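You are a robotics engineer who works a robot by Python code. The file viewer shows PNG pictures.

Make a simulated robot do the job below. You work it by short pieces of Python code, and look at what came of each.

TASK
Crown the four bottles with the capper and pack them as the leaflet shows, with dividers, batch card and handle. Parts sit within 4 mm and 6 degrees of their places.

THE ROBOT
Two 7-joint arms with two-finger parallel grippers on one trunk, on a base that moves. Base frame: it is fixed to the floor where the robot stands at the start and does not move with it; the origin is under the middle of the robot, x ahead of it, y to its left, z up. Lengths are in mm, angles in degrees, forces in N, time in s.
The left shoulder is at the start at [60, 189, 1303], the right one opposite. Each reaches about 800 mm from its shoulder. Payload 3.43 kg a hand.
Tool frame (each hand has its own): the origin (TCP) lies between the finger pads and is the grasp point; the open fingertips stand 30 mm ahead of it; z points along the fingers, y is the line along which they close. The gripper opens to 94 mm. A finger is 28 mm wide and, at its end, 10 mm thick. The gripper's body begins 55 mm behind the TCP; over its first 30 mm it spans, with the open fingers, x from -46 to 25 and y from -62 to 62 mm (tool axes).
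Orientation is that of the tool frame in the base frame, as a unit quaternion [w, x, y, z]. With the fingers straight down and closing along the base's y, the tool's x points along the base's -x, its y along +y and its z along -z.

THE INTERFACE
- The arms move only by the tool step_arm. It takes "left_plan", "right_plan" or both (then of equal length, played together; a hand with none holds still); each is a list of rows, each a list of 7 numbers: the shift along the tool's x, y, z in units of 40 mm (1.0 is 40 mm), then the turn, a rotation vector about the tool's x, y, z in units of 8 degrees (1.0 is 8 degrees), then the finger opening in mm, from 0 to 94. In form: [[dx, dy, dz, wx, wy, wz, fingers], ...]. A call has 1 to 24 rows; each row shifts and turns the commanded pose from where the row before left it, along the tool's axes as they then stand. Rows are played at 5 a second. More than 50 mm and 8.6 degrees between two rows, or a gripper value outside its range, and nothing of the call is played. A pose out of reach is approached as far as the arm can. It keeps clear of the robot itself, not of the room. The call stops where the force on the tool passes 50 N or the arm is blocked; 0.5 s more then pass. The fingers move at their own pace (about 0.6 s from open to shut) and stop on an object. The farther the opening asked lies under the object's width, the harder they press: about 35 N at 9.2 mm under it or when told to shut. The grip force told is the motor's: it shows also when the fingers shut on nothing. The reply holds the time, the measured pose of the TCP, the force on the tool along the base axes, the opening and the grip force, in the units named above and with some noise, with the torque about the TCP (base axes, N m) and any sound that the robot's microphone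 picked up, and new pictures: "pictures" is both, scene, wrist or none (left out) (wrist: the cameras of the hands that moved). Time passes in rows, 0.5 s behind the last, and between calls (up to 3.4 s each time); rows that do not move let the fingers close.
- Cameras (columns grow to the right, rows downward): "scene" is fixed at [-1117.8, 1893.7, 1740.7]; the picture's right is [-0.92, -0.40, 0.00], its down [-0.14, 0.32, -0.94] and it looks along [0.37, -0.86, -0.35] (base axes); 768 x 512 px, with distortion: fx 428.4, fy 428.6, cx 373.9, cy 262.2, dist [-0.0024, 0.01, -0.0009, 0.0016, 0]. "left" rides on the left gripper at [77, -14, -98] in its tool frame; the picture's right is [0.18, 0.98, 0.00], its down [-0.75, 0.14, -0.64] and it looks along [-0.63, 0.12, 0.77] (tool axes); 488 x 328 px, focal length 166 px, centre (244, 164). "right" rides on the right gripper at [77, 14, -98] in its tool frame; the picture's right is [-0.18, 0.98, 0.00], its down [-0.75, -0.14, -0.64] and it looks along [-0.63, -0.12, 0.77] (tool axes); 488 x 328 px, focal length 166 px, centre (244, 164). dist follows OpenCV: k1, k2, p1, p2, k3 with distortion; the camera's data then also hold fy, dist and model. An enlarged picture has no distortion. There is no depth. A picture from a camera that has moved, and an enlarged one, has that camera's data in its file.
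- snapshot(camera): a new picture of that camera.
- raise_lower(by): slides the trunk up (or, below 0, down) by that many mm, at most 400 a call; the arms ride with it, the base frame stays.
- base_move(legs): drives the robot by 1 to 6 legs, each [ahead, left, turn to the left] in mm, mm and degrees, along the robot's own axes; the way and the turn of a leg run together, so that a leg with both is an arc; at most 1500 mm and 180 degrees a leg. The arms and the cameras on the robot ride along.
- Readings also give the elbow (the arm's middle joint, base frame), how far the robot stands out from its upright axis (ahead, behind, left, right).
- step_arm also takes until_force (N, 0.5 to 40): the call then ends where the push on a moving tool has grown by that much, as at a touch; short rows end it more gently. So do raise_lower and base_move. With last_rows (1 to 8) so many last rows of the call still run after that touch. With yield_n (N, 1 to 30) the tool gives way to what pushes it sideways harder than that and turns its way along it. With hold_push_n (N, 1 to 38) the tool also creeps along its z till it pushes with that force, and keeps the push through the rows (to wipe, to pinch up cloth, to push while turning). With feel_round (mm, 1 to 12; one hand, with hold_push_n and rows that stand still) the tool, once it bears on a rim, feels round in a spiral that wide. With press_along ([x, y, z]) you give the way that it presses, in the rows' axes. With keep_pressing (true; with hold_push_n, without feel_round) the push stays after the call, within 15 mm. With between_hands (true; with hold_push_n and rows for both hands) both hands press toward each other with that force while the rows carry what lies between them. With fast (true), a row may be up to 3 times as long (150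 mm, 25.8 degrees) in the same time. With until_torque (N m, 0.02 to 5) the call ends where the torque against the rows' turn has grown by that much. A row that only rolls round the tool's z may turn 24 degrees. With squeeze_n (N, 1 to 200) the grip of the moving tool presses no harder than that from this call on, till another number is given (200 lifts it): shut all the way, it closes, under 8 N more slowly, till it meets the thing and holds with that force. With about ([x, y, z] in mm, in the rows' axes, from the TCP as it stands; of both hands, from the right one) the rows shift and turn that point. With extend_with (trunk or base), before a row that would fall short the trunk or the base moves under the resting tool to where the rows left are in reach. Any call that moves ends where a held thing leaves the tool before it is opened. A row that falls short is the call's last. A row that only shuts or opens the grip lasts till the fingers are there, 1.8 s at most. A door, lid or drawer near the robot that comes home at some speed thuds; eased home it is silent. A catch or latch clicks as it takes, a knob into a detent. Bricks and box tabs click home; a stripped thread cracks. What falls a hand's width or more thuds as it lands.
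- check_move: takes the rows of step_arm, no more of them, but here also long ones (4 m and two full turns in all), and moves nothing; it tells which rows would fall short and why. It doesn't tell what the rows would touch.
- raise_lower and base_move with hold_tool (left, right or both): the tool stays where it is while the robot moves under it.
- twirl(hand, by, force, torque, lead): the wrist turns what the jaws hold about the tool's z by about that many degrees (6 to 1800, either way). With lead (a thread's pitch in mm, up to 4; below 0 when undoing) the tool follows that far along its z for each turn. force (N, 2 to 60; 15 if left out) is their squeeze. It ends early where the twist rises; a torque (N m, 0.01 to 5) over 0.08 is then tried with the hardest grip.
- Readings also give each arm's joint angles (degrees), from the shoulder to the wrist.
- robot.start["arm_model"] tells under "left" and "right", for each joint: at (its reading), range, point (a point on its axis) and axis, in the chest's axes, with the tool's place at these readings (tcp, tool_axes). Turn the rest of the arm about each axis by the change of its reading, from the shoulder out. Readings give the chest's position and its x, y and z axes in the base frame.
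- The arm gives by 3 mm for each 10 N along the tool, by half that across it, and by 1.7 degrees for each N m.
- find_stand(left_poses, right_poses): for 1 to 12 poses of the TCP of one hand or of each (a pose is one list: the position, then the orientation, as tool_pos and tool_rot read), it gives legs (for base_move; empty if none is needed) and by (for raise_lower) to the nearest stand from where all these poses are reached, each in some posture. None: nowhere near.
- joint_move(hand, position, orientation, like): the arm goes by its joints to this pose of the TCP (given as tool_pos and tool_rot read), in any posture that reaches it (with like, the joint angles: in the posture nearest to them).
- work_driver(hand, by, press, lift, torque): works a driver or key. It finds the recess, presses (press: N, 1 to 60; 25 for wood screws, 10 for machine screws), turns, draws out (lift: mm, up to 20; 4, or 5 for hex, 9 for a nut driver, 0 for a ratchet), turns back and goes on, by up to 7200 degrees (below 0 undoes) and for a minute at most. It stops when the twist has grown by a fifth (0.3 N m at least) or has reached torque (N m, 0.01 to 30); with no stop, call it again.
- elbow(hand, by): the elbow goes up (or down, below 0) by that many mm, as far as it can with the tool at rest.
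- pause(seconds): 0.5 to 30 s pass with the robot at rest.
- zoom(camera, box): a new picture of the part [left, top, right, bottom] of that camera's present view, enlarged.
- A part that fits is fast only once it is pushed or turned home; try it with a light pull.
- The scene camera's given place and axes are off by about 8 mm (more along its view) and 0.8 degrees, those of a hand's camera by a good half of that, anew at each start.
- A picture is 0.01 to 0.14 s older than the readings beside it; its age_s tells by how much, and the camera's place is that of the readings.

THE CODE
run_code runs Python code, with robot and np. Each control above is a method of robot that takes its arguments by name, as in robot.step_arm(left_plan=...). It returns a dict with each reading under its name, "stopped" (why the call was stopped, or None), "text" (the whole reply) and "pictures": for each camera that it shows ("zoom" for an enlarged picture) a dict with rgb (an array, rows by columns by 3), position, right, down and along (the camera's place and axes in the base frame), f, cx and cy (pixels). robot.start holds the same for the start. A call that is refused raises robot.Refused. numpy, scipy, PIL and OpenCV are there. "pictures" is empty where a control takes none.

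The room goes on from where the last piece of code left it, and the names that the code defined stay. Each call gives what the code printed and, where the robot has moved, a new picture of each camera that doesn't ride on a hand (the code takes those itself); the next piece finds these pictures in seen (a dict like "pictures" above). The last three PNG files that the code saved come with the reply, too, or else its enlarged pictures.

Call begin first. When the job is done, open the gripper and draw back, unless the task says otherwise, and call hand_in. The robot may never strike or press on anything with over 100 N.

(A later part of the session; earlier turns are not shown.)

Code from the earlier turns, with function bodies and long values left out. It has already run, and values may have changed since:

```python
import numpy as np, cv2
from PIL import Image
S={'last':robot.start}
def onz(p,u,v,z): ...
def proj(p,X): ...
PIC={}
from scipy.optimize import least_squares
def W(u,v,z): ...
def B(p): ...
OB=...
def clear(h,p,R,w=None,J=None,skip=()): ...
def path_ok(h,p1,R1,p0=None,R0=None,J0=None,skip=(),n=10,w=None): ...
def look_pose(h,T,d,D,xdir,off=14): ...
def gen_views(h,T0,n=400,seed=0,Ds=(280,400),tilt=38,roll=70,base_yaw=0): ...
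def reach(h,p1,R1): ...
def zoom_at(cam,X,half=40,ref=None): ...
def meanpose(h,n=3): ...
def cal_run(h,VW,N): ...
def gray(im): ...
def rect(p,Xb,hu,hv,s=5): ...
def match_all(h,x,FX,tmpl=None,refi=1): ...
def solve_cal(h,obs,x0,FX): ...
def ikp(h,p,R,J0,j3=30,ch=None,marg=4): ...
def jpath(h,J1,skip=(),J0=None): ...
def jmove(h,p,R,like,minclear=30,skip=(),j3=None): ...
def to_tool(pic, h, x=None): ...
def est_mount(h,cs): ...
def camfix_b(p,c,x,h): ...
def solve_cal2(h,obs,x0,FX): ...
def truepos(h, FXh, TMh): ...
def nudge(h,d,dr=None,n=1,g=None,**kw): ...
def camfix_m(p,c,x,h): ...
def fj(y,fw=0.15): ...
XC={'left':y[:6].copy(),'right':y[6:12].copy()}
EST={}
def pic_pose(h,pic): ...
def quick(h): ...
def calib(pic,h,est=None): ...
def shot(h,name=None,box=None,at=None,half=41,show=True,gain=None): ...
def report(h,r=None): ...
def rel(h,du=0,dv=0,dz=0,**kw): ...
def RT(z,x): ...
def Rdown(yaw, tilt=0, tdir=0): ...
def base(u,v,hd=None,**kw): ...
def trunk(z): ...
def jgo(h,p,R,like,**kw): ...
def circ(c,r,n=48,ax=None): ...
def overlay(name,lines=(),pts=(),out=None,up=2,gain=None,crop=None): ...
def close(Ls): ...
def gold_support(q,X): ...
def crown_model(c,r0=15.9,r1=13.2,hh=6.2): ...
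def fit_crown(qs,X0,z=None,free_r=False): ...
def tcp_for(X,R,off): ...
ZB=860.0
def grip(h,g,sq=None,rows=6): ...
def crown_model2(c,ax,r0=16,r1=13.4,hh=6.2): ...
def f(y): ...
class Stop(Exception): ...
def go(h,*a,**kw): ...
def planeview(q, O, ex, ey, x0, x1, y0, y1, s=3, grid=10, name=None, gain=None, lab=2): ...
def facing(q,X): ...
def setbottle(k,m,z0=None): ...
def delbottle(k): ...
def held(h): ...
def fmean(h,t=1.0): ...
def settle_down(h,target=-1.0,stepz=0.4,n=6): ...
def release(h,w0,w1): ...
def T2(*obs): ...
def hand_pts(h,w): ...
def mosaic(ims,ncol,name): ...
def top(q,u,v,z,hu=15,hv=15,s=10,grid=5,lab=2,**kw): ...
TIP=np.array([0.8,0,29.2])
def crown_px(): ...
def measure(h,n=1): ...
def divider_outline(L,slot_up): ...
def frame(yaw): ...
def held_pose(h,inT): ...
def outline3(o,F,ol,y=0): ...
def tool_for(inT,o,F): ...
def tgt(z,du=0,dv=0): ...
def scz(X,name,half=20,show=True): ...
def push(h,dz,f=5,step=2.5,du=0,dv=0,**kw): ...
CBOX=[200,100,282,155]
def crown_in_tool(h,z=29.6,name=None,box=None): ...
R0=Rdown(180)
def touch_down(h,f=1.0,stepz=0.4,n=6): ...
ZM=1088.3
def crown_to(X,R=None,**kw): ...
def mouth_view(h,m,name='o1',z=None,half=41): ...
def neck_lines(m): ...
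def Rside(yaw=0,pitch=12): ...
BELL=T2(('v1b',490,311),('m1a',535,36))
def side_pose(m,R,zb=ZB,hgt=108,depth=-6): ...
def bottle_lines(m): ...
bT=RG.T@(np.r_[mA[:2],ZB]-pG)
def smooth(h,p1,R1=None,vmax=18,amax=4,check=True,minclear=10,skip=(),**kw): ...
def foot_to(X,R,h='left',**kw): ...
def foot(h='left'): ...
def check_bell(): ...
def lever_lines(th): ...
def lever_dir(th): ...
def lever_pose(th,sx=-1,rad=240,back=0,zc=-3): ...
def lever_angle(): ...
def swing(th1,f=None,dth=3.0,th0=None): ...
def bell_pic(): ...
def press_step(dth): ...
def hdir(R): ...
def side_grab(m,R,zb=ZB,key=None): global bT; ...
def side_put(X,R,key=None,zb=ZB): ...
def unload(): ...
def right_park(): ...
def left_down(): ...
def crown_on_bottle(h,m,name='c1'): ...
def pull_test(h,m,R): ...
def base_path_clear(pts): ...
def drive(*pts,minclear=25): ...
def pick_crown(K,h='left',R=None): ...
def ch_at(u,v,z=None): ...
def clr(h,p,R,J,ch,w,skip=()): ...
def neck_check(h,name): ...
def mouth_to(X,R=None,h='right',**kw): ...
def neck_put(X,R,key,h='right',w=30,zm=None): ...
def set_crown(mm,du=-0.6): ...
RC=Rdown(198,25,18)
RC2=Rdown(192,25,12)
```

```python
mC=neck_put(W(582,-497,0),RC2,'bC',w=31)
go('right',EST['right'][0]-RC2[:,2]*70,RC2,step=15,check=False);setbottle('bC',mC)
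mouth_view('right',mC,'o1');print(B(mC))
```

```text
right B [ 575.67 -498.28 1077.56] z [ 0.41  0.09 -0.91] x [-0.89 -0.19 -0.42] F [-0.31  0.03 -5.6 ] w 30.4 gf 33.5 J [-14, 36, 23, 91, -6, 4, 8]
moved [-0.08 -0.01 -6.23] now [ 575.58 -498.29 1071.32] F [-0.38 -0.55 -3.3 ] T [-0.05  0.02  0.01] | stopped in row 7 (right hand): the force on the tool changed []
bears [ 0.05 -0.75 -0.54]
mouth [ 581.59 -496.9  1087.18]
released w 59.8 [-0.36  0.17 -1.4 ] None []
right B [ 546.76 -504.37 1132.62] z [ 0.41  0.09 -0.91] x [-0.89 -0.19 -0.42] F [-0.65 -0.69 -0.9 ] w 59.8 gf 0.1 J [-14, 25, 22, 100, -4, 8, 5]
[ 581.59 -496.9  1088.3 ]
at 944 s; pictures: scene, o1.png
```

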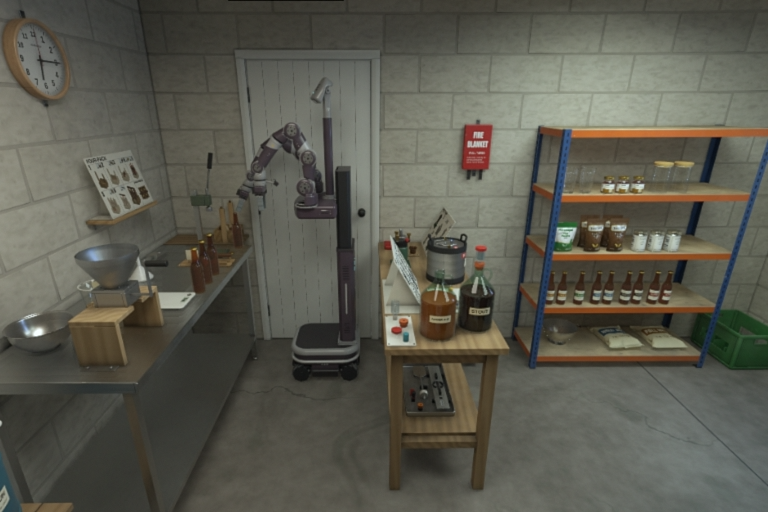

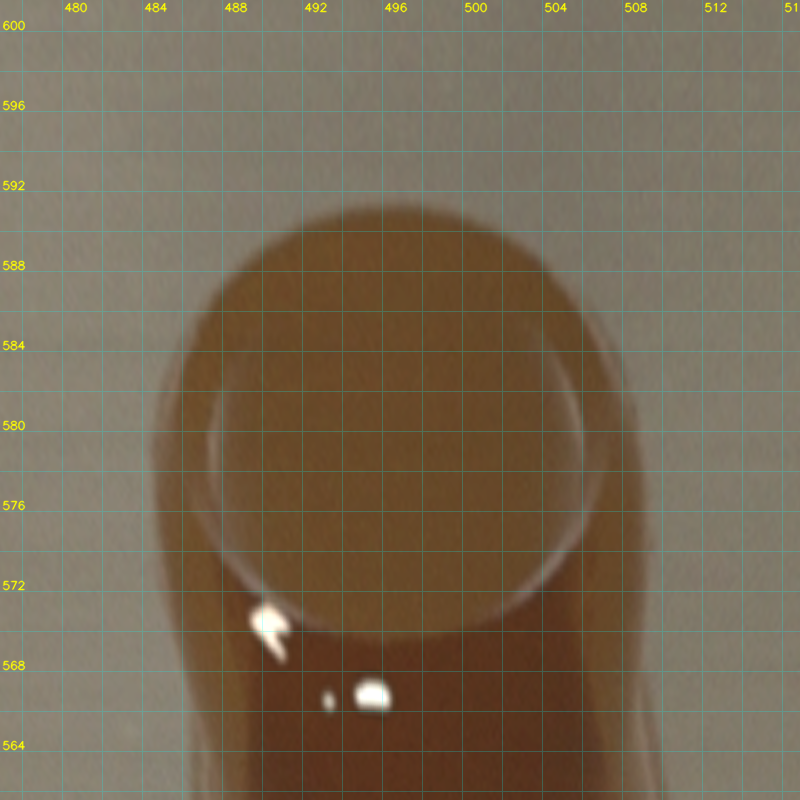

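```python
mC=W(579.1,-496.8,ZM);setbottle('bC',mC)
go('right',W(480,-540,1200),Rdown(185,12,5))
go('right',W(310,-635,1200),Rdown(180,5,0))
drive((170,-440))
for h in ('left','right'): quick(h);report(h)
K4=W(593,-379,ZB)
for p in (W(560,-330,1100),W(590,-375,1000),tcp_for(K4,R0,TIP)):
    print(reach('left',p,R0), path_ok('left',p,R0,skip=('bench',)))
print(reach('left',W(610,-497,1140),R0))
```

```text
right B [ 479.91 -539.65 1200.  ] z [ 0.21  0.01 -0.98] x [-0.97 -0.08 -0.21] F [ 0.15 -0.4  -0.5 ] w 59.8 gf 0.0 J [-12, 13, 17, 107, -3, 30, 9]
right B [ 307.51 -635.19 1200.26] z [ 0.09  0.   -1.  ] x [-1.   -0.   -0.09] F [0.16 0.59 0.5 ] w 59.8 gf 0.1 J [7, -13, 21, 138, 2, 28, -9]
base path (np.float64(85.3), 'right', 'wallR', np.int64(84))
base [ 172.44 -441.56    0.  ] 24.3 None
left B [ 477.86 -230.56 1206.65] z [-0.  0. -1.] x [-1.  0.  0.] F [-0.02  0.67 -0.7 ] w 48.1 gf 0.2 J [5, -9, 25, 125, 0, 39, -4]
right B [ 448.78 -651.57 1199.31] z [ 0.09  0.   -1.  ] x [-1.   -0.01 -0.09] F [ 0.75  0.2  -0.2 ] w 59.8 gf 0.0 J [7, -12, 21, 138, 2, 29, -9]
(True, 'every row is in reach') ((52.3, 'lever', np.int64(82)), np.float64(0.0), np.float64(0.0), array([-14.,  18.,  31., 105.,   0.,  26.,  14.]))
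(True, 'every row is in reach') ((8.0, 'lever', np.int64(82)), np.float64(0.0), np.float64(0.0), array([-19.,  38.,  33.,  90.,   0.,  20.,  19.]))
(True, 'every row is in reach') ((12.2, 'capbase', np.int64(0)), np.float64(0.0), np.float64(0.0), array([-19.,  57.,  34.,  75.,   0.,  13.,  19.]))
(True, 'every row is in reach')
at 949 s; pictures: scene
```

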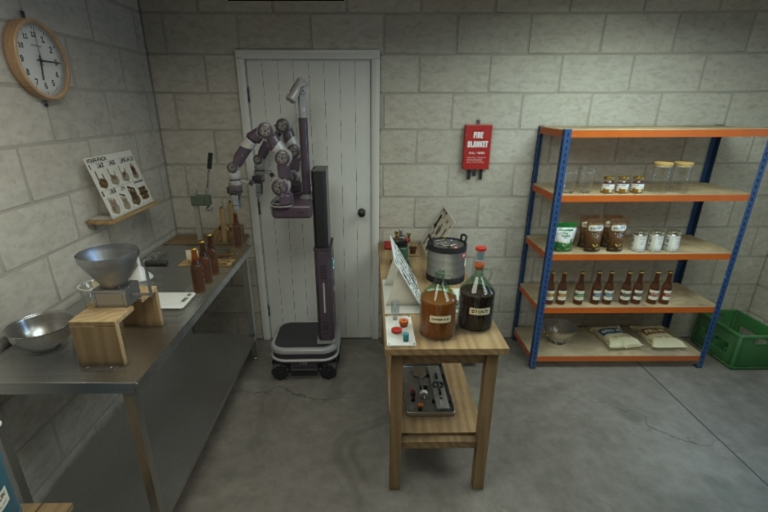

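```python
OB['lever']=(683,732,-412,-386,1180,1270);OB['lever3']=(660,708,-412,-386,1270,1380)
go('left',W(560,-345,1100),R0);go('left',W(585,-375,990),R0)
cT=pick_crown(K4);print(cT)
```

```text
left B [ 561.42 -344.77 1100.22] z [-0.  0. -1.] x [-1.  0.  0.] F [-0.08 -0.18 -0.2 ] w 48.1 gf 0.0 J [-16, 18, 30, 105, 0, 26, 16]
left B [ 583.96 -376.65  991.95] z [-0.  0. -1.] x [-1.   -0.01  0.  ] F [-0.11  0.71  1.  ] w 48.1 gf 0.1 J [-20, 39, 32, 92, -1, 18, 21]
left B [ 594.01 -378.19  950.73] z [ 0. -0. -1.] x [-1.  0. -0.] F [-0.06 -0.85 -1.2 ] w 51.1 gf 0.0 J [-19, 47, 32, 85, 1, 15, 18]
crown [ 594.22 -378.34  860.  ] r 15.9 rms 0.12
left B [ 595.02 -378.34  899.2 ] z [ 0.  0. -1.] x [-1.  0.  0.] F [ 0.6  -0.61 -0.1 ] w 44.9 gf 0.1 J [-19, 56, 33, 78, 1, 13, 18]
moved [ 0.21 -0.26 -8.83] now [ 595.23 -378.6   890.37] F [ 0.04  0.09 -0.02] T [ 0.02 -0.01  0.01] | stopped in row 7 (left hand): the force on the tool changed  []
crown in tool [ 3.95 -0.39 29.2 ] rms 0.19
pressing [-0.1   0.73  1.52] 2
left w 35.5 gf 0.1 F [-0.06  0.95  2.44] None
left w 33.7 gf 3.7 F [0.08 1.34 2.78] None
left B [ 595.23 -378.6   896.57] z [ 0. -0. -1.] x [-1.  0. -0.] F [0.64 0.92 0.6 ] w 33.7 gf 4.7 J [-19, 57, 32, 78, 0, 13, 19]
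crown in tool [ 5.37  1.55 29.3 ] rms 1.86
crown in tool [ 5.28  1.46 29.3 ] rms 1.78
[ 5.28  1.46 29.3 ]
at 969 s; pictures: scene, c2.png, c1.png
```

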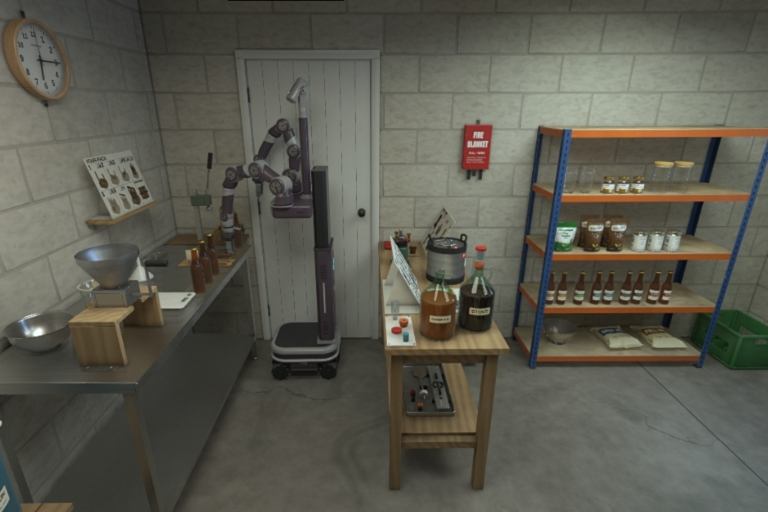

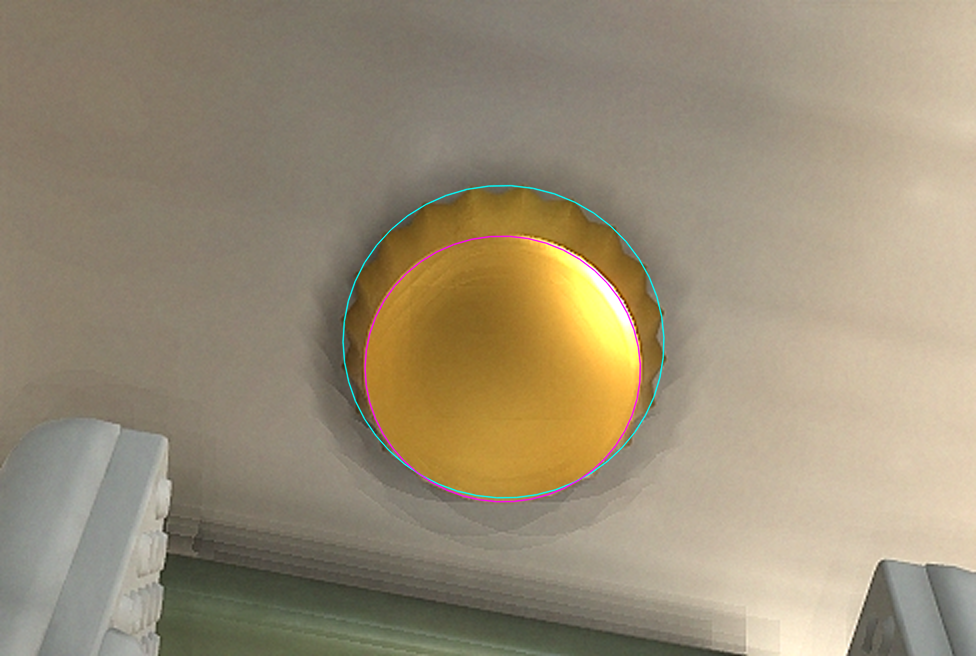

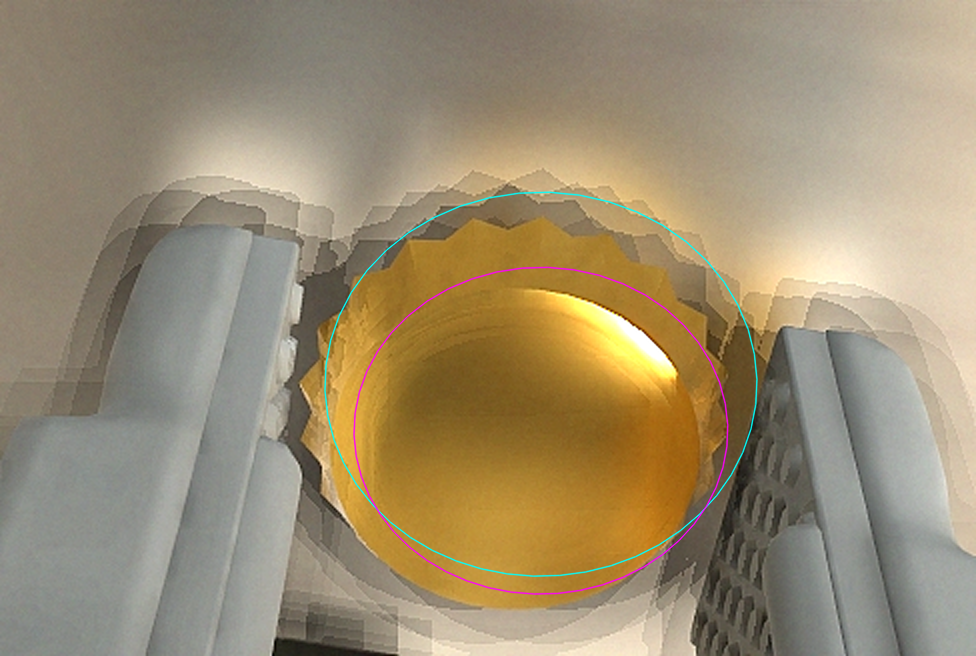

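```python
smooth('left',W(585,-378,960),R0,minclear=0)
cT=crown_in_tool('left',29.3,'c1')
smooth('left',W(565,-378,1140),R0,minclear=5)
print(path_ok('left',tcp_for(mC+W(26,0,20),R0,cT),R0))
```

```text
left B [ 587.15 -380.45  960.84] z [-0.  0. -1.] x [-1.  0.  0.] F [-0.71 -0.11 -0.6 ] w 33.7 gf 4.7 J [-20, 44, 33, 87, 0, 15, 20]
crown in tool [ 3.39 -0.1  29.3 ] rms 0.14
left B [ 563.8  -375.78 1139.05] z [-0.  0. -1.] x [-1.  0.  0.] F [-0.8  -0.07 -0.4 ] w 33.7 gf 4.7 J [-20, 16, 26, 104, 0, 34, 20]
((4.7, 'lever2', np.int64(82)), np.float64(0.0), np.float64(0.0), array([-33.,  33.,  19.,  83.,   0.,  46.,  33.]))
at 974 s; pictures: scene, c1.png
```

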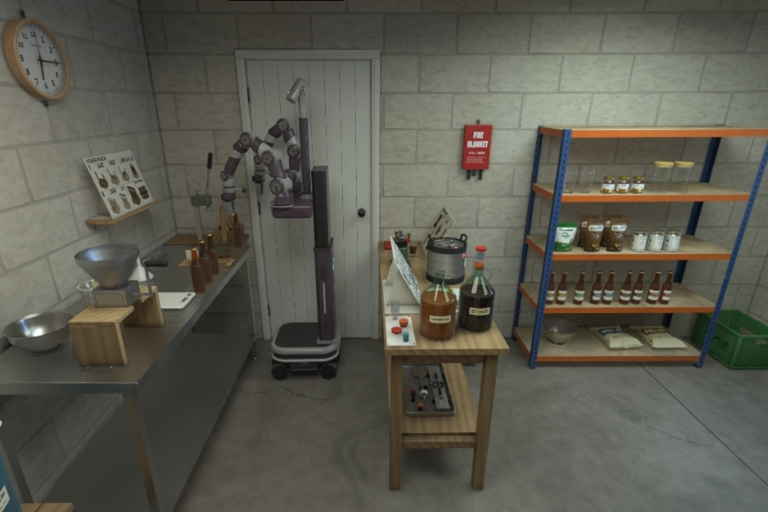

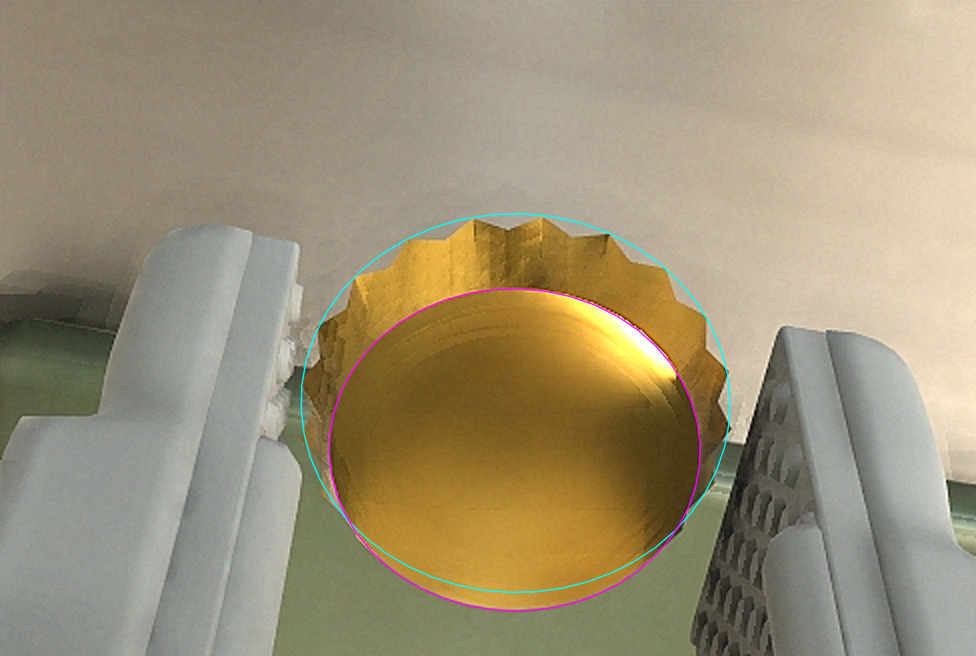

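```python
smooth('left',W(555,-490,1140),R0)
smooth('left',tcp_for(mC+W(27,0,20),R0,cT),R0,minclear=5)
mouth_view('left',mC,'o1');print(B(mC))
```

```text
left B [ 553.43 -490.13 1140.01] z [-0.  0. -1.] x [-1.  0.  0.] F [ 0.58  0.06 -0.4 ] w 33.7 gf 4.6 J [-36, 24, 23, 94, 0, 40, 36]
left B [ 611.24 -497.43 1136.46] z [ 0.  0. -1.] x [-1.   -0.01 -0.  ] F [ 1.28  0.63 -0.2 ] w 33.7 gf 4.5 J [-33, 34, 19, 82, 0, 46, 34]
[ 579.1 -496.8 1088.3]
at 979 s; pictures: scene, o1.png
```

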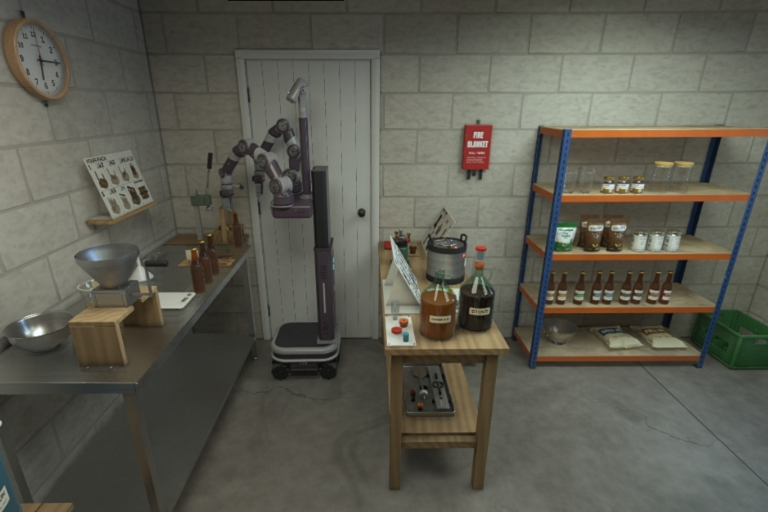

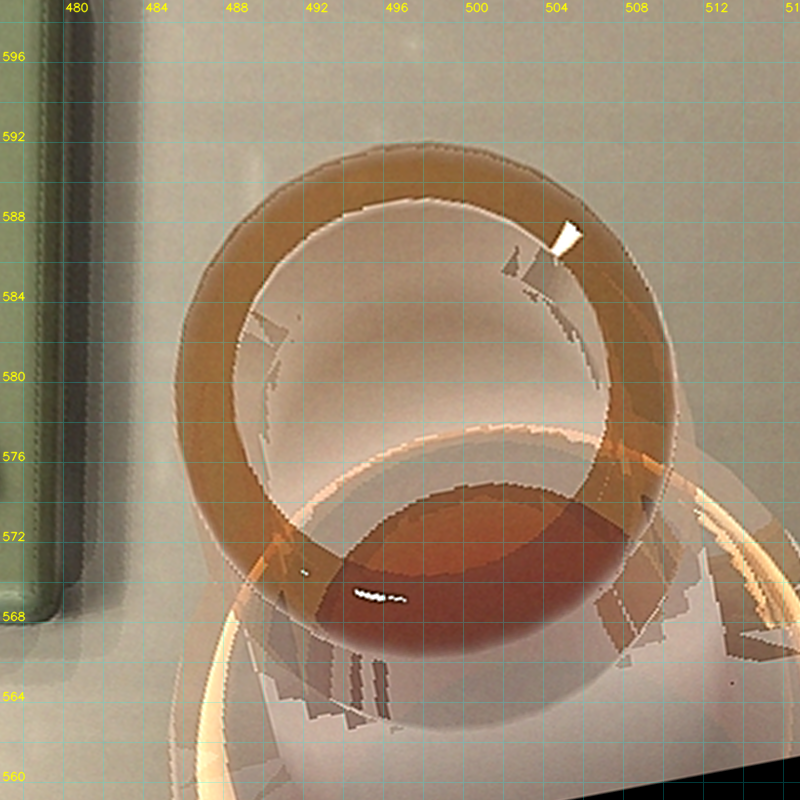

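```python
mC=W(579.75,-497.9,ZM);set_crown(mC,du=-0.3)
```

```text
left B [ 582.84 -497.8  1131.6 ] z [ 0.  0. -1.] x [-1.  0.  0.] F [ 0.25 -0.66  0.6 ] w 33.7 gf 4.6 J [-35, 29, 21, 88, 0, 42, 35]
left B [ 582.84 -497.8  1121.6 ] z [ 0.  0. -1.] x [-1.  0.  0.] F [-0.75 -0.2  -0.7 ] w 33.7 gf 4.6 J [-35, 30, 22, 87, 0, 40, 35]
[-1.39 -1.5   3.39]
moved [ 1.36  0.18 -8.57] now [ 583.12 -499.   1112.42] F [-0.12  0.42  0.04] T [ 0.    0.03 -0.06] | stopped in row 12 (left hand): the force on the tool changed []
rel [-0.01 -1.31 -5.18] [0.01 0.   0.35]
at 988 s; pictures: scene, c1.png
```

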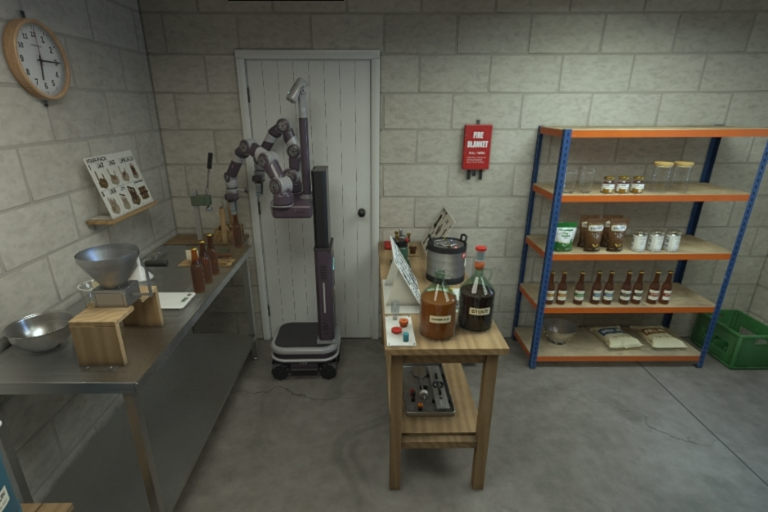

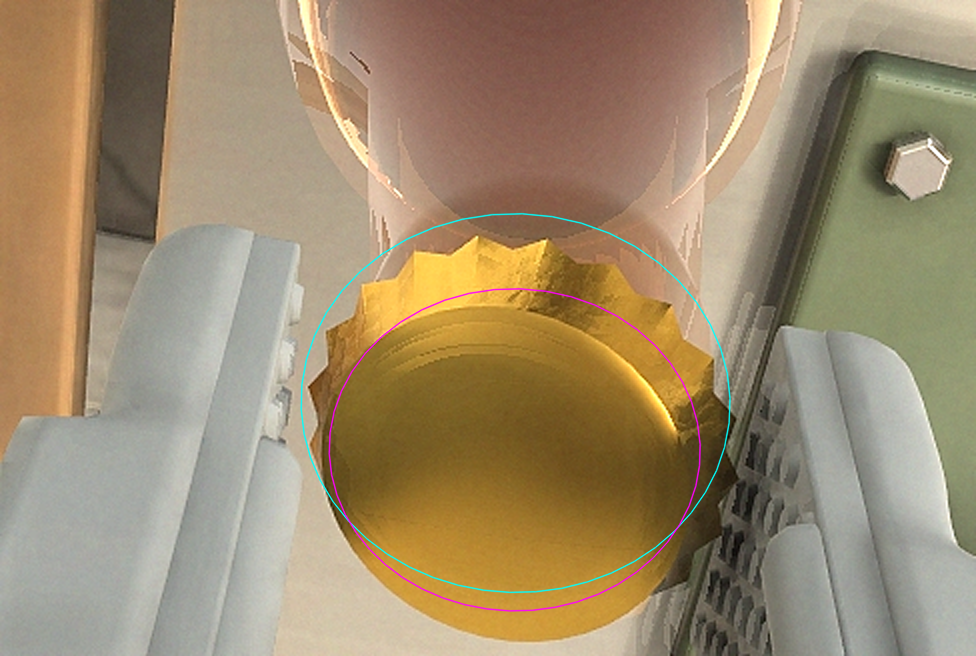

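```python
print(S['last']['left_gripper_width'],S['last']['left_grasp_force'])
q=shot('left','c1',box=CBOX,show=False);qt=to_tool(q,'left',XC['left'])
p,R=measure('left');mT=R.T@(mC-p);print('mouth in tool',mT)
def cl(c,ax): 
    ax=np.array(ax,float);ax/=np.linalg.norm(ax);return [close(circ(c,16,ax=ax)),close(circ(c+6.2*ax,13.4,ax=ax))]
# fit tilted crown to hand-picked outline points
tips=np.array([(477,237),(548,239),(615,264),(670,306),(712,358),(730,420),(738,475),(724,535),(416,253),(362,285),(325,331),(310,387),(311,445)])/2
topp=np.array([(470,306),(560,319),(640,372),(678,440),(390,332),(342,385),(325,460),(350,548),(420,618),(510,641),(600,618),(665,565)])/2
def dist_to(P,pts): 
    return np.array([np.min(np.hypot(*(P-x).T)) for x in pts])
def f(y):
    c=y[:3];ax=np.array([y[3],y[4],-1.]);ax/=np.linalg.norm(ax)
    e1=np.cross(ax,[0,1,0]);e1/=np.linalg.norm(e1);e2=np.cross(ax,e1);t=np.linspace(0,2*np.pi,1500)[:,None]
    return np.r_[dist_to(proj(qt,c+16*(np.cos(t)*e1+np.sin(t)*e2)),tips),dist_to(proj(qt,c+6.2*ax+13.4*(np.cos(t)*e1+np.sin(t)*e2)),topp)]
s_=least_squares(f,[3,0,27,0,-0.15],diff_step=1e-2,loss='soft_l1',x_scale=[1,1,1,.05,.05]);print(s_.x,np.abs(s_.fun).mean())
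ax=np.array([0,0,-1.])
overlay(qt,cl(s_.x[:3],[s_.x[3],s_.x[4],-1])+[close(circ(mT+[0,0,3.5],13,ax=ax)),close(circ(mT+[0,0,16],13.9,ax=ax)),close(circ(mT+[0,0,103],30,ax=ax))],out='c1')
scz(mC,'c3',8)
```

```text
33.7 3.9
mouth in tool [ 3.34  1.17 24.12]
[ 2.56  0.26 26.8   0.03 -0.19] 1.1326724842839038
at 988 s; pictures: scene, c1.png, c3.png
```

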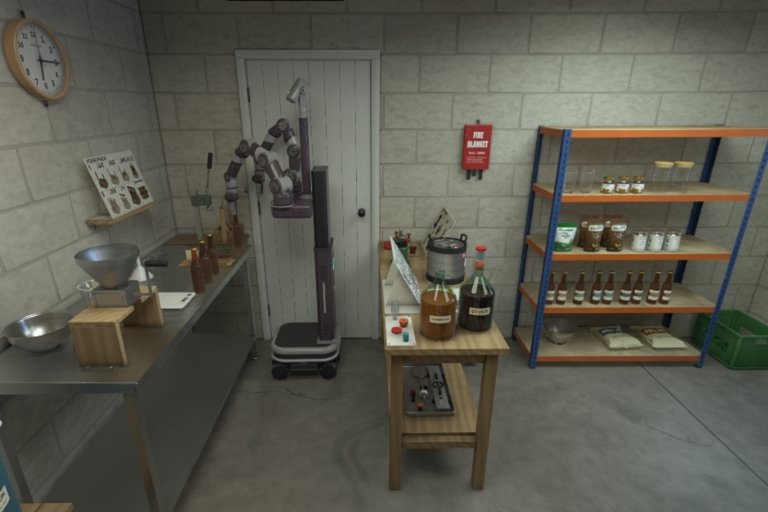

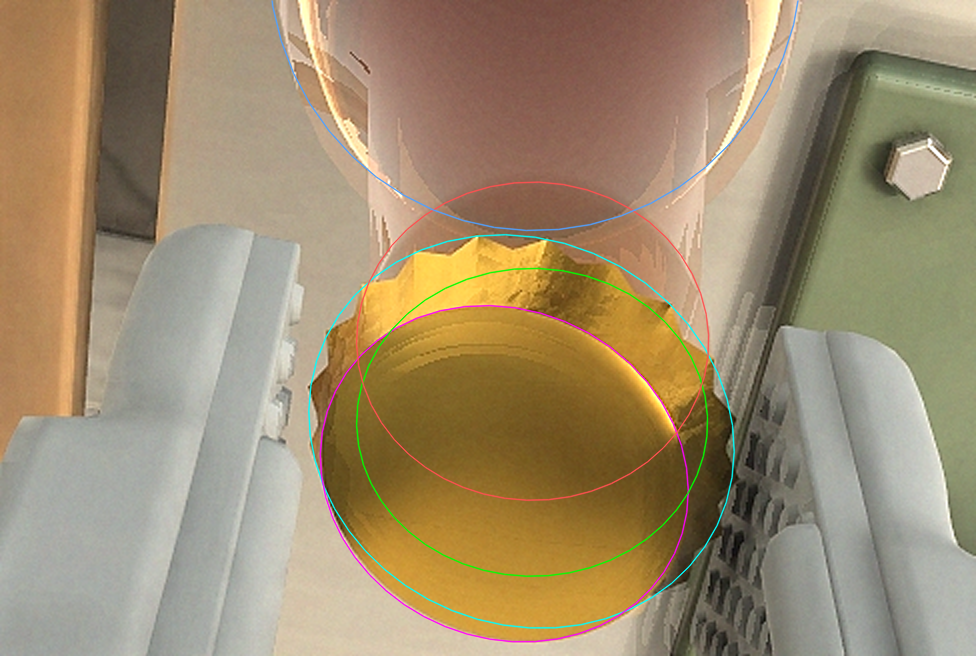

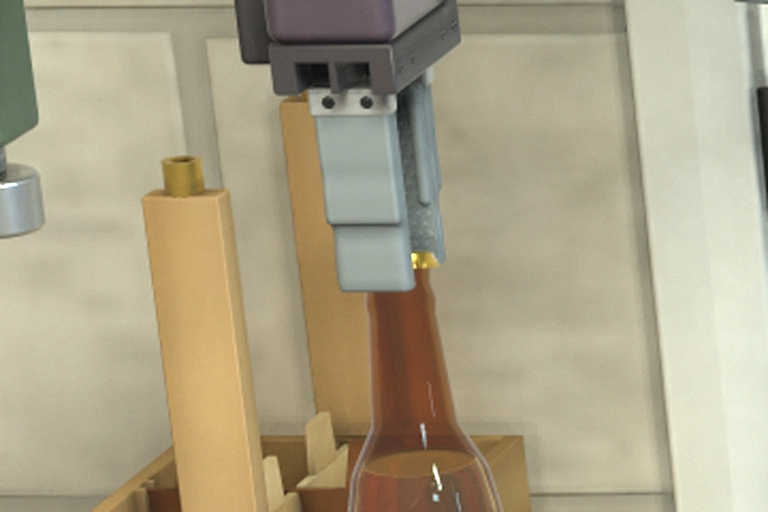

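```python
rel('left',du=-0.6,dv=1.7,dz=0.3,n=3);print(fmean('left',1))
q=shot('left','c1',box=CBOX,show=False);qt=to_tool(q,'left',XC['left'])
p,R=measure('left');mT=R.T@(mC-p);print('mouth in tool',mT)
overlay(qt,cl(s_.x[:3],[s_.x[3],s_.x[4],-1])+[close(circ(mT+[0,0,3.5],13,ax=ax)),close(circ(mT+[0,0,16],13.9,ax=ax)),close(circ(mT+[0,0,103],30,ax=ax))],out='c1')
```

```text
left B [ 582.48 -497.28 1112.72] z [ 0. -0. -1.] x [-1.  0. -0.] F [ 0.77 -0.24 -0.3 ] w 33.7 gf 3.8 J [-35, 31, 22, 87, 0, 39, 34]
[ 0.34 -0.61  0.05]
mouth in tool [ 2.18 -1.53 24.17]
at 990 s; pictures: scene, c1.png
```

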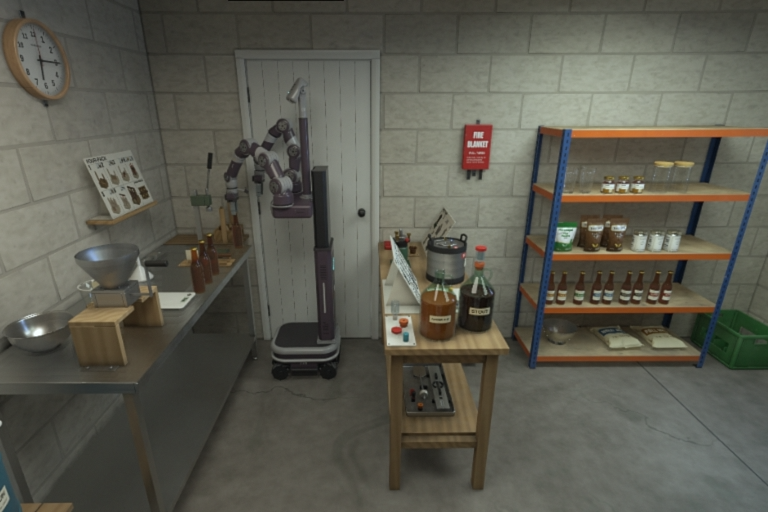

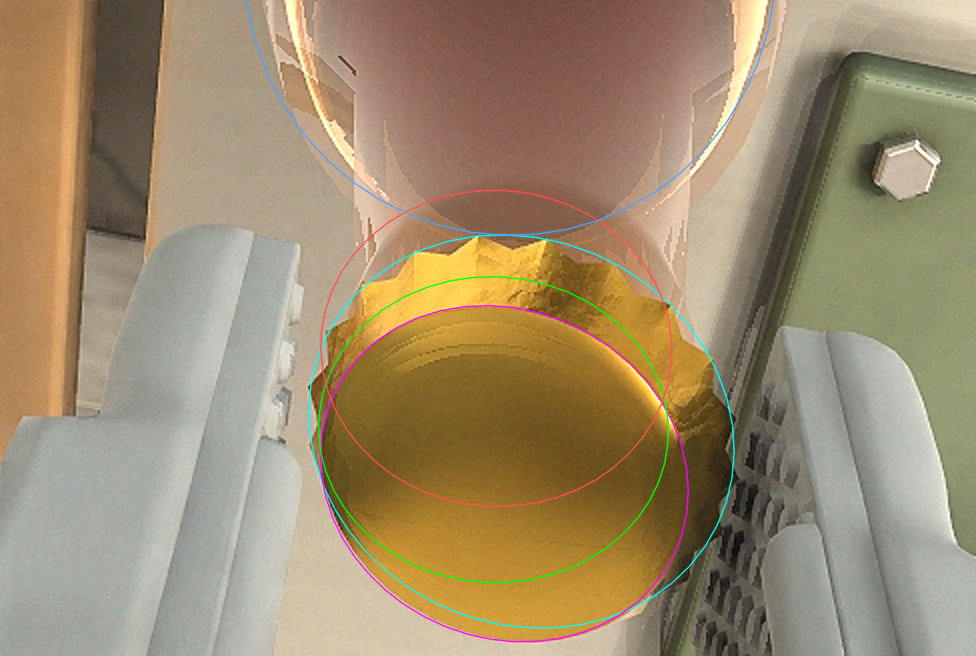

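```python
release('left',34,48)
rel('left',dz=25,n=4,check=False)
c=crown_on_bottle('left',mC,'c1')
scz(mC,'c3',8)
```

```text
released w 48.2 [-0.39 -0.37 -0.7 ] None []
left B [ 581.93 -496.29 1137.46] z [-0. -0. -1.] x [-1.  0.  0.] F [0.22 0.01 0.5 ] w 48.2 gf 0.0 J [-35, 28, 21, 88, 0, 42, 34]
crown at [ 580.57 -498.62 1083.8 ] med res 0.14
at 994 s; pictures: scene, c1.png, c3.png
```

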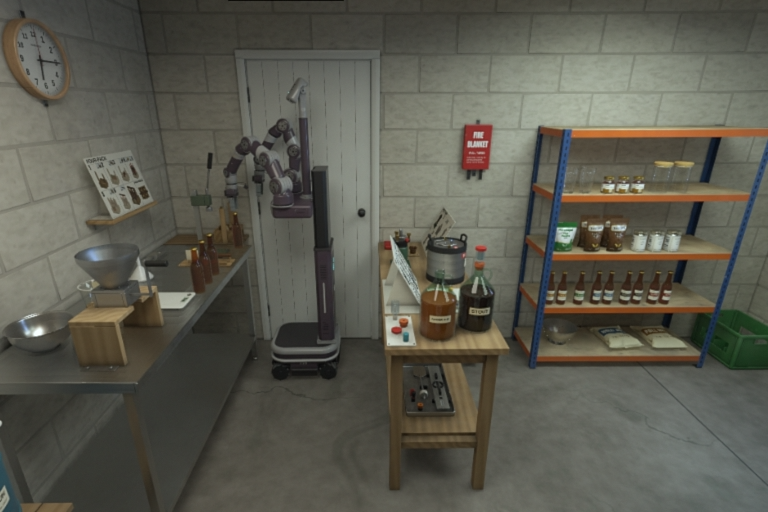

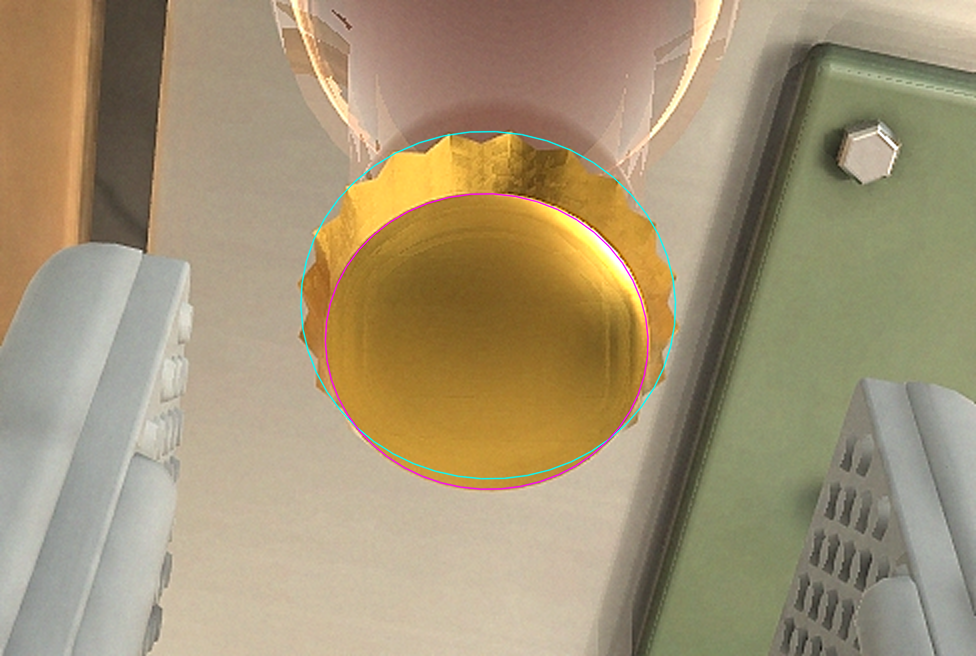

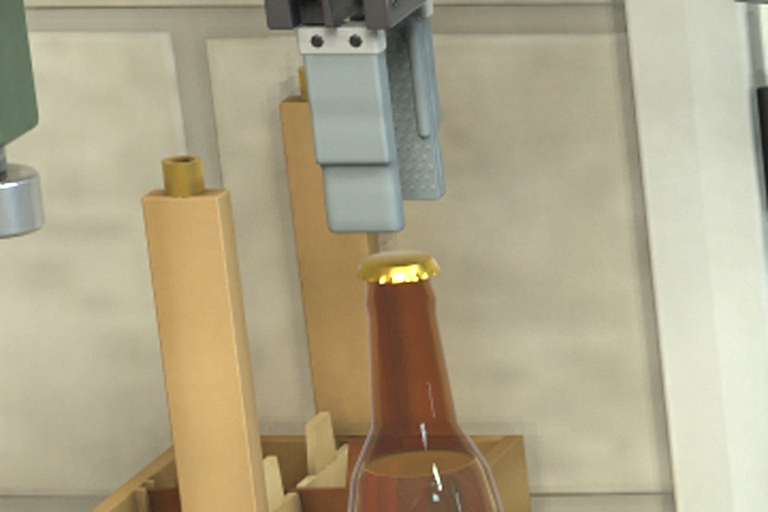

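```python
mC=W(580.2,-498.2,ZM);setbottle('bC',mC)
go('left',W(550,-490,1170),R0,minclear=5)
go('left',W(520,-300,1180),Rdown(180,5,0))
drive((60,-350))
for h in ('left','right'): quick(h);report(h)
jgo('left',W(440,-300,1040),Rside(-8),[-35,25,50,100,20,-70,0])
for yaw in (-15,-25,-35):
    R=Rside(yaw);pre=side_pose(mC,R)-hdir(R)*110
    print(yaw,B(pre),reach('left',pre,R),path_ok('left',pre,R),reach('left',side_pose(mC,R),R)[1][:200],path_ok('left',side_pose(mC,R),R,skip=('bC','bCn')))
```

```text
left B [ 550.76 -488.41 1167.44] z [-0. -0. -1.] x [-1.  0.  0.] F [ 0.18 -0.08  0.9 ] w 48.2 gf 0.1 J [-36, 20, 22, 95, 0, 43, 36]
left B [ 518.13 -301.03 1181.82] z [ 0.08  0.   -1.  ] x [-1.    0.   -0.08] F [0.28 0.86 0.3 ] w 48.2 gf 0.1 J [-10, -2, 28, 120, -2, 30, 12]
base path (np.float64(86.4), 'right', 'wallR', np.int64(84))
base [  55.02 -346.34    0.  ] 24.8 None
left B [ 401.8  -206.25 1183.34] z [ 0.08  0.   -1.  ] x [-1.    0.   -0.08] F [-0.38 -0.59 -0.9 ] w 48.2 gf 0.0 J [-10, -2, 28, 120, -2, 30, 12]
right B [ 333.44 -556.72 1201.22] z [ 0.09  0.   -1.  ] x [-1.   -0.01 -0.09] F [-0.72  1.32  0.2 ] w 59.8 gf 0.0 J [7, -13, 21, 138, 2, 29, -9]
plan [ -42.   52.   50.  107.   34. -102.   16.] 0.0 0.0 ((107.0, 'handle', np.int64(20)), array([ 401., -307., 1032.]), array([ 484., -206., 1183.]))
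left at [ 439.58 -300.57 1040.8 ] err [-0.15 -0.69  0.8 ] J [-42.7, 49.7, 53.3, 105.3, 34.9, -101.2, 16.2] None
left B [ 438.63 -300.87 1040.25] z [ 0.97 -0.13 -0.21] x [-0.21  0.03 -0.98] F [ 0.05 -0.13  0.4 ] w 48.2 gf 0.1 J [-43, 50, 53, 105, 35, -101, 16]
-15 [ 479.78 -471.29  967.54] (True, 'every row is in reach') ((36.6, 'bC', np.int64(18)), np.float64(0.0), np.float64(0.0), array([-57.,  70.,  36.,  77.,  42., -80.,   2.])) every row is in reach ((58.8, 'bench', np.int64(75)), np.float64(0.0), np.float64(0.0), array([-46.,  79.,  24.,  62.,  34., -66.,  -8.]))
-25 [ 485.98 -454.26  967.54] (True, 'every row is in reach') ((35.5, 'bC', np.int64(18)), np.float64(0.0), np.float64(0.0), array([-48.,  68.,  40.,  80.,  23., -86.,   3.])) every row is in reach ((55.0, 'bench', np.int64(75)), np.float64(0.0), np.float64(0.0), array([-42.,  77.,  27.,  65.,  18., -67.,  -3.]))
-35 [ 495.04 -438.57  967.54] (True, 'every row is in reach') ((36.9, 'bC', np.int64(18)), np.float64(0.0), np.float64(0.0), array([-38.,  68.,  41.,  82.,   3., -88.,   1.])) every row is in reach ((48.9, 'bench', np.int64(75)), np.float64(0.0), np.float64(0.0), array([-37.,  77.,  27.,  66.,   2., -68.,  -0.]))
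at 1001 s; pictures: scene
```

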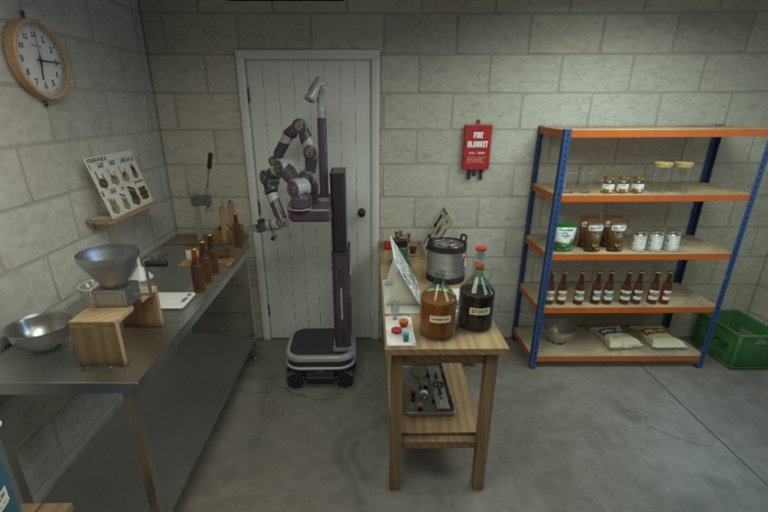

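```python
Rg=Rside(-25);pre=side_pose(mC,Rg)-hdir(Rg)*110
go('left',pre,Rg,g=94)
measure('left');shot('left','v2',show=False);overlay('v2',bottle_lines(mC))
```

```text
left B [ 485.91 -454.25  967.27] z [ 0.89 -0.41 -0.2 ] x [-0.18  0.09 -0.98] F [-1.53  0.26 -0.3 ] w 94.0 gf 0.2 J [-48, 68, 41, 80, 23, -86, 3]
at 1004 s; pictures: scene, v2.png
```

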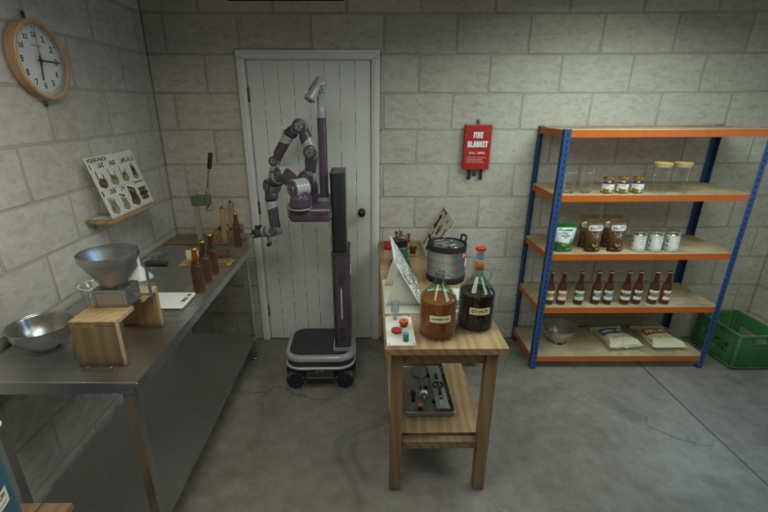

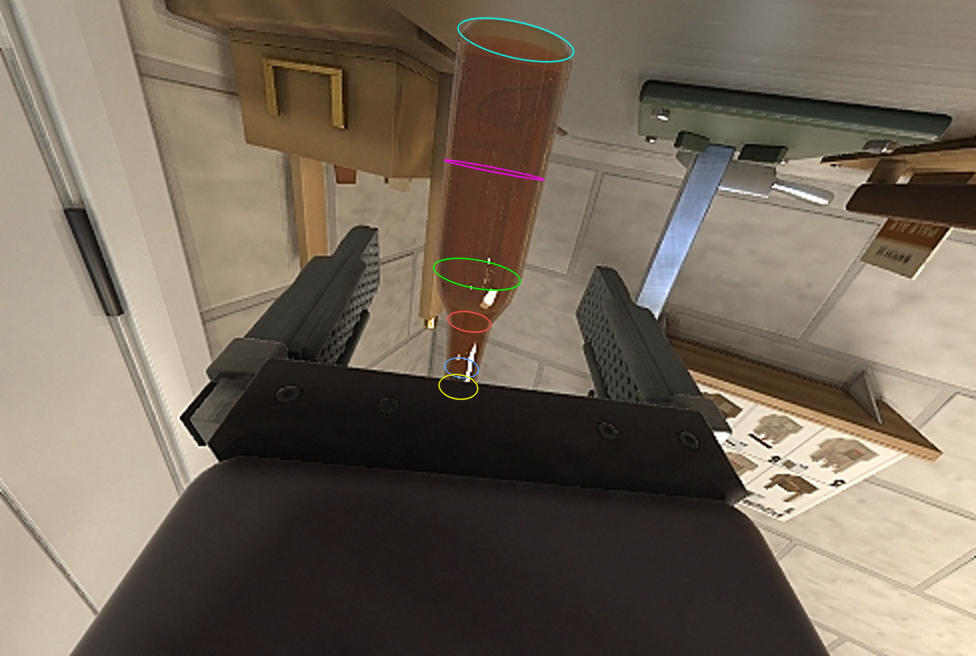

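```python
side_grab(mC,Rg,key='bC');print(bT)
rel('left',dz=12,n=4);print(fmean('left'))
Rq=Rside(-8)
foot_to(W(575,-470,886),Rg,minclear=0)
foot_to(W(585,-364.5,886),Rq,minclear=0)
foot_to(W(682,-364.5,880),Rq,minclear=0)
measure('left');print(B(foot()))
shot('left','v2',show=False);overlay('v2',bottle_lines(foot()+[0,0,228]))
scz(BELL+[0,0,-25],'e1',12)
```

```text
left B [ 559.35 -489.19  967.99] z [ 0.88 -0.42 -0.21] x [-0.19  0.09 -0.98] F [ 0.5  -0.12  1.  ] w 94.0 gf 0.1 J [-43, 73, 32, 69, 18, -72, -2]
left B [ 585.67 -500.75  967.54] z [ 0.89 -0.41 -0.21] x [-0.19  0.09 -0.98] F [-0.29 -0.64 -0.2 ] w 94.0 gf 0.0 J [-42, 76, 28, 64, 18, -67, -3]
left B [ 585.67 -500.75  967.54] z [ 0.89 -0.41 -0.21] x [-0.19  0.09 -0.98] F [ 1.04 -0.37  0.6 ] w 94.0 gf 0.1 J [-42, 76, 28, 64, 18, -67, -4]
left w 70.2 gf 0.0 F [ 0.   -0.17  0.  ] None
left w 63.8 gf 13.7 F [-0.09  0.15  0.16] None
left w 63.8 gf 34.2 F [ 0.11 -0.27 -0.17] None
[107.16   0.    17.  ]
left B [ 585.83 -499.68  980.36] z [ 0.89 -0.41 -0.21] x [-0.19  0.09 -0.98] F [-0.85  0.06 -4.4 ] w 63.8 gf 34.9 J [-42, 74, 29, 66, 18, -68, -4]
[ 0.17  0.   -5.16]
left B [ 579.83 -473.05  991.36] z [ 0.89 -0.42 -0.21] x [-0.19  0.09 -0.98] F [-0.08 -0.41 -5.2 ] w 63.8 gf 34.2 J [-39, 68, 33, 72, 14, -72, -2]
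left B [ 591.82 -364.73  994.9 ] z [ 0.97 -0.13 -0.21] x [-0.21  0.03 -0.98] F [ 0.35  0.28 -4.9 ] w 63.8 gf 34.5 J [-33, 66, 34, 81, 25, -78, 0]
left B [ 686.54 -364.66  991.27] z [ 0.97 -0.14 -0.21] x [-0.21  0.03 -0.98] F [ 0.08  0.41 -5.1 ] w 63.8 gf 34.2 J [-26, 75, 24, 65, 19, -63, -5]
[ 680.93 -363.88  882.81]
at 1023 s; pictures: scene, v2.png, e1.png
```

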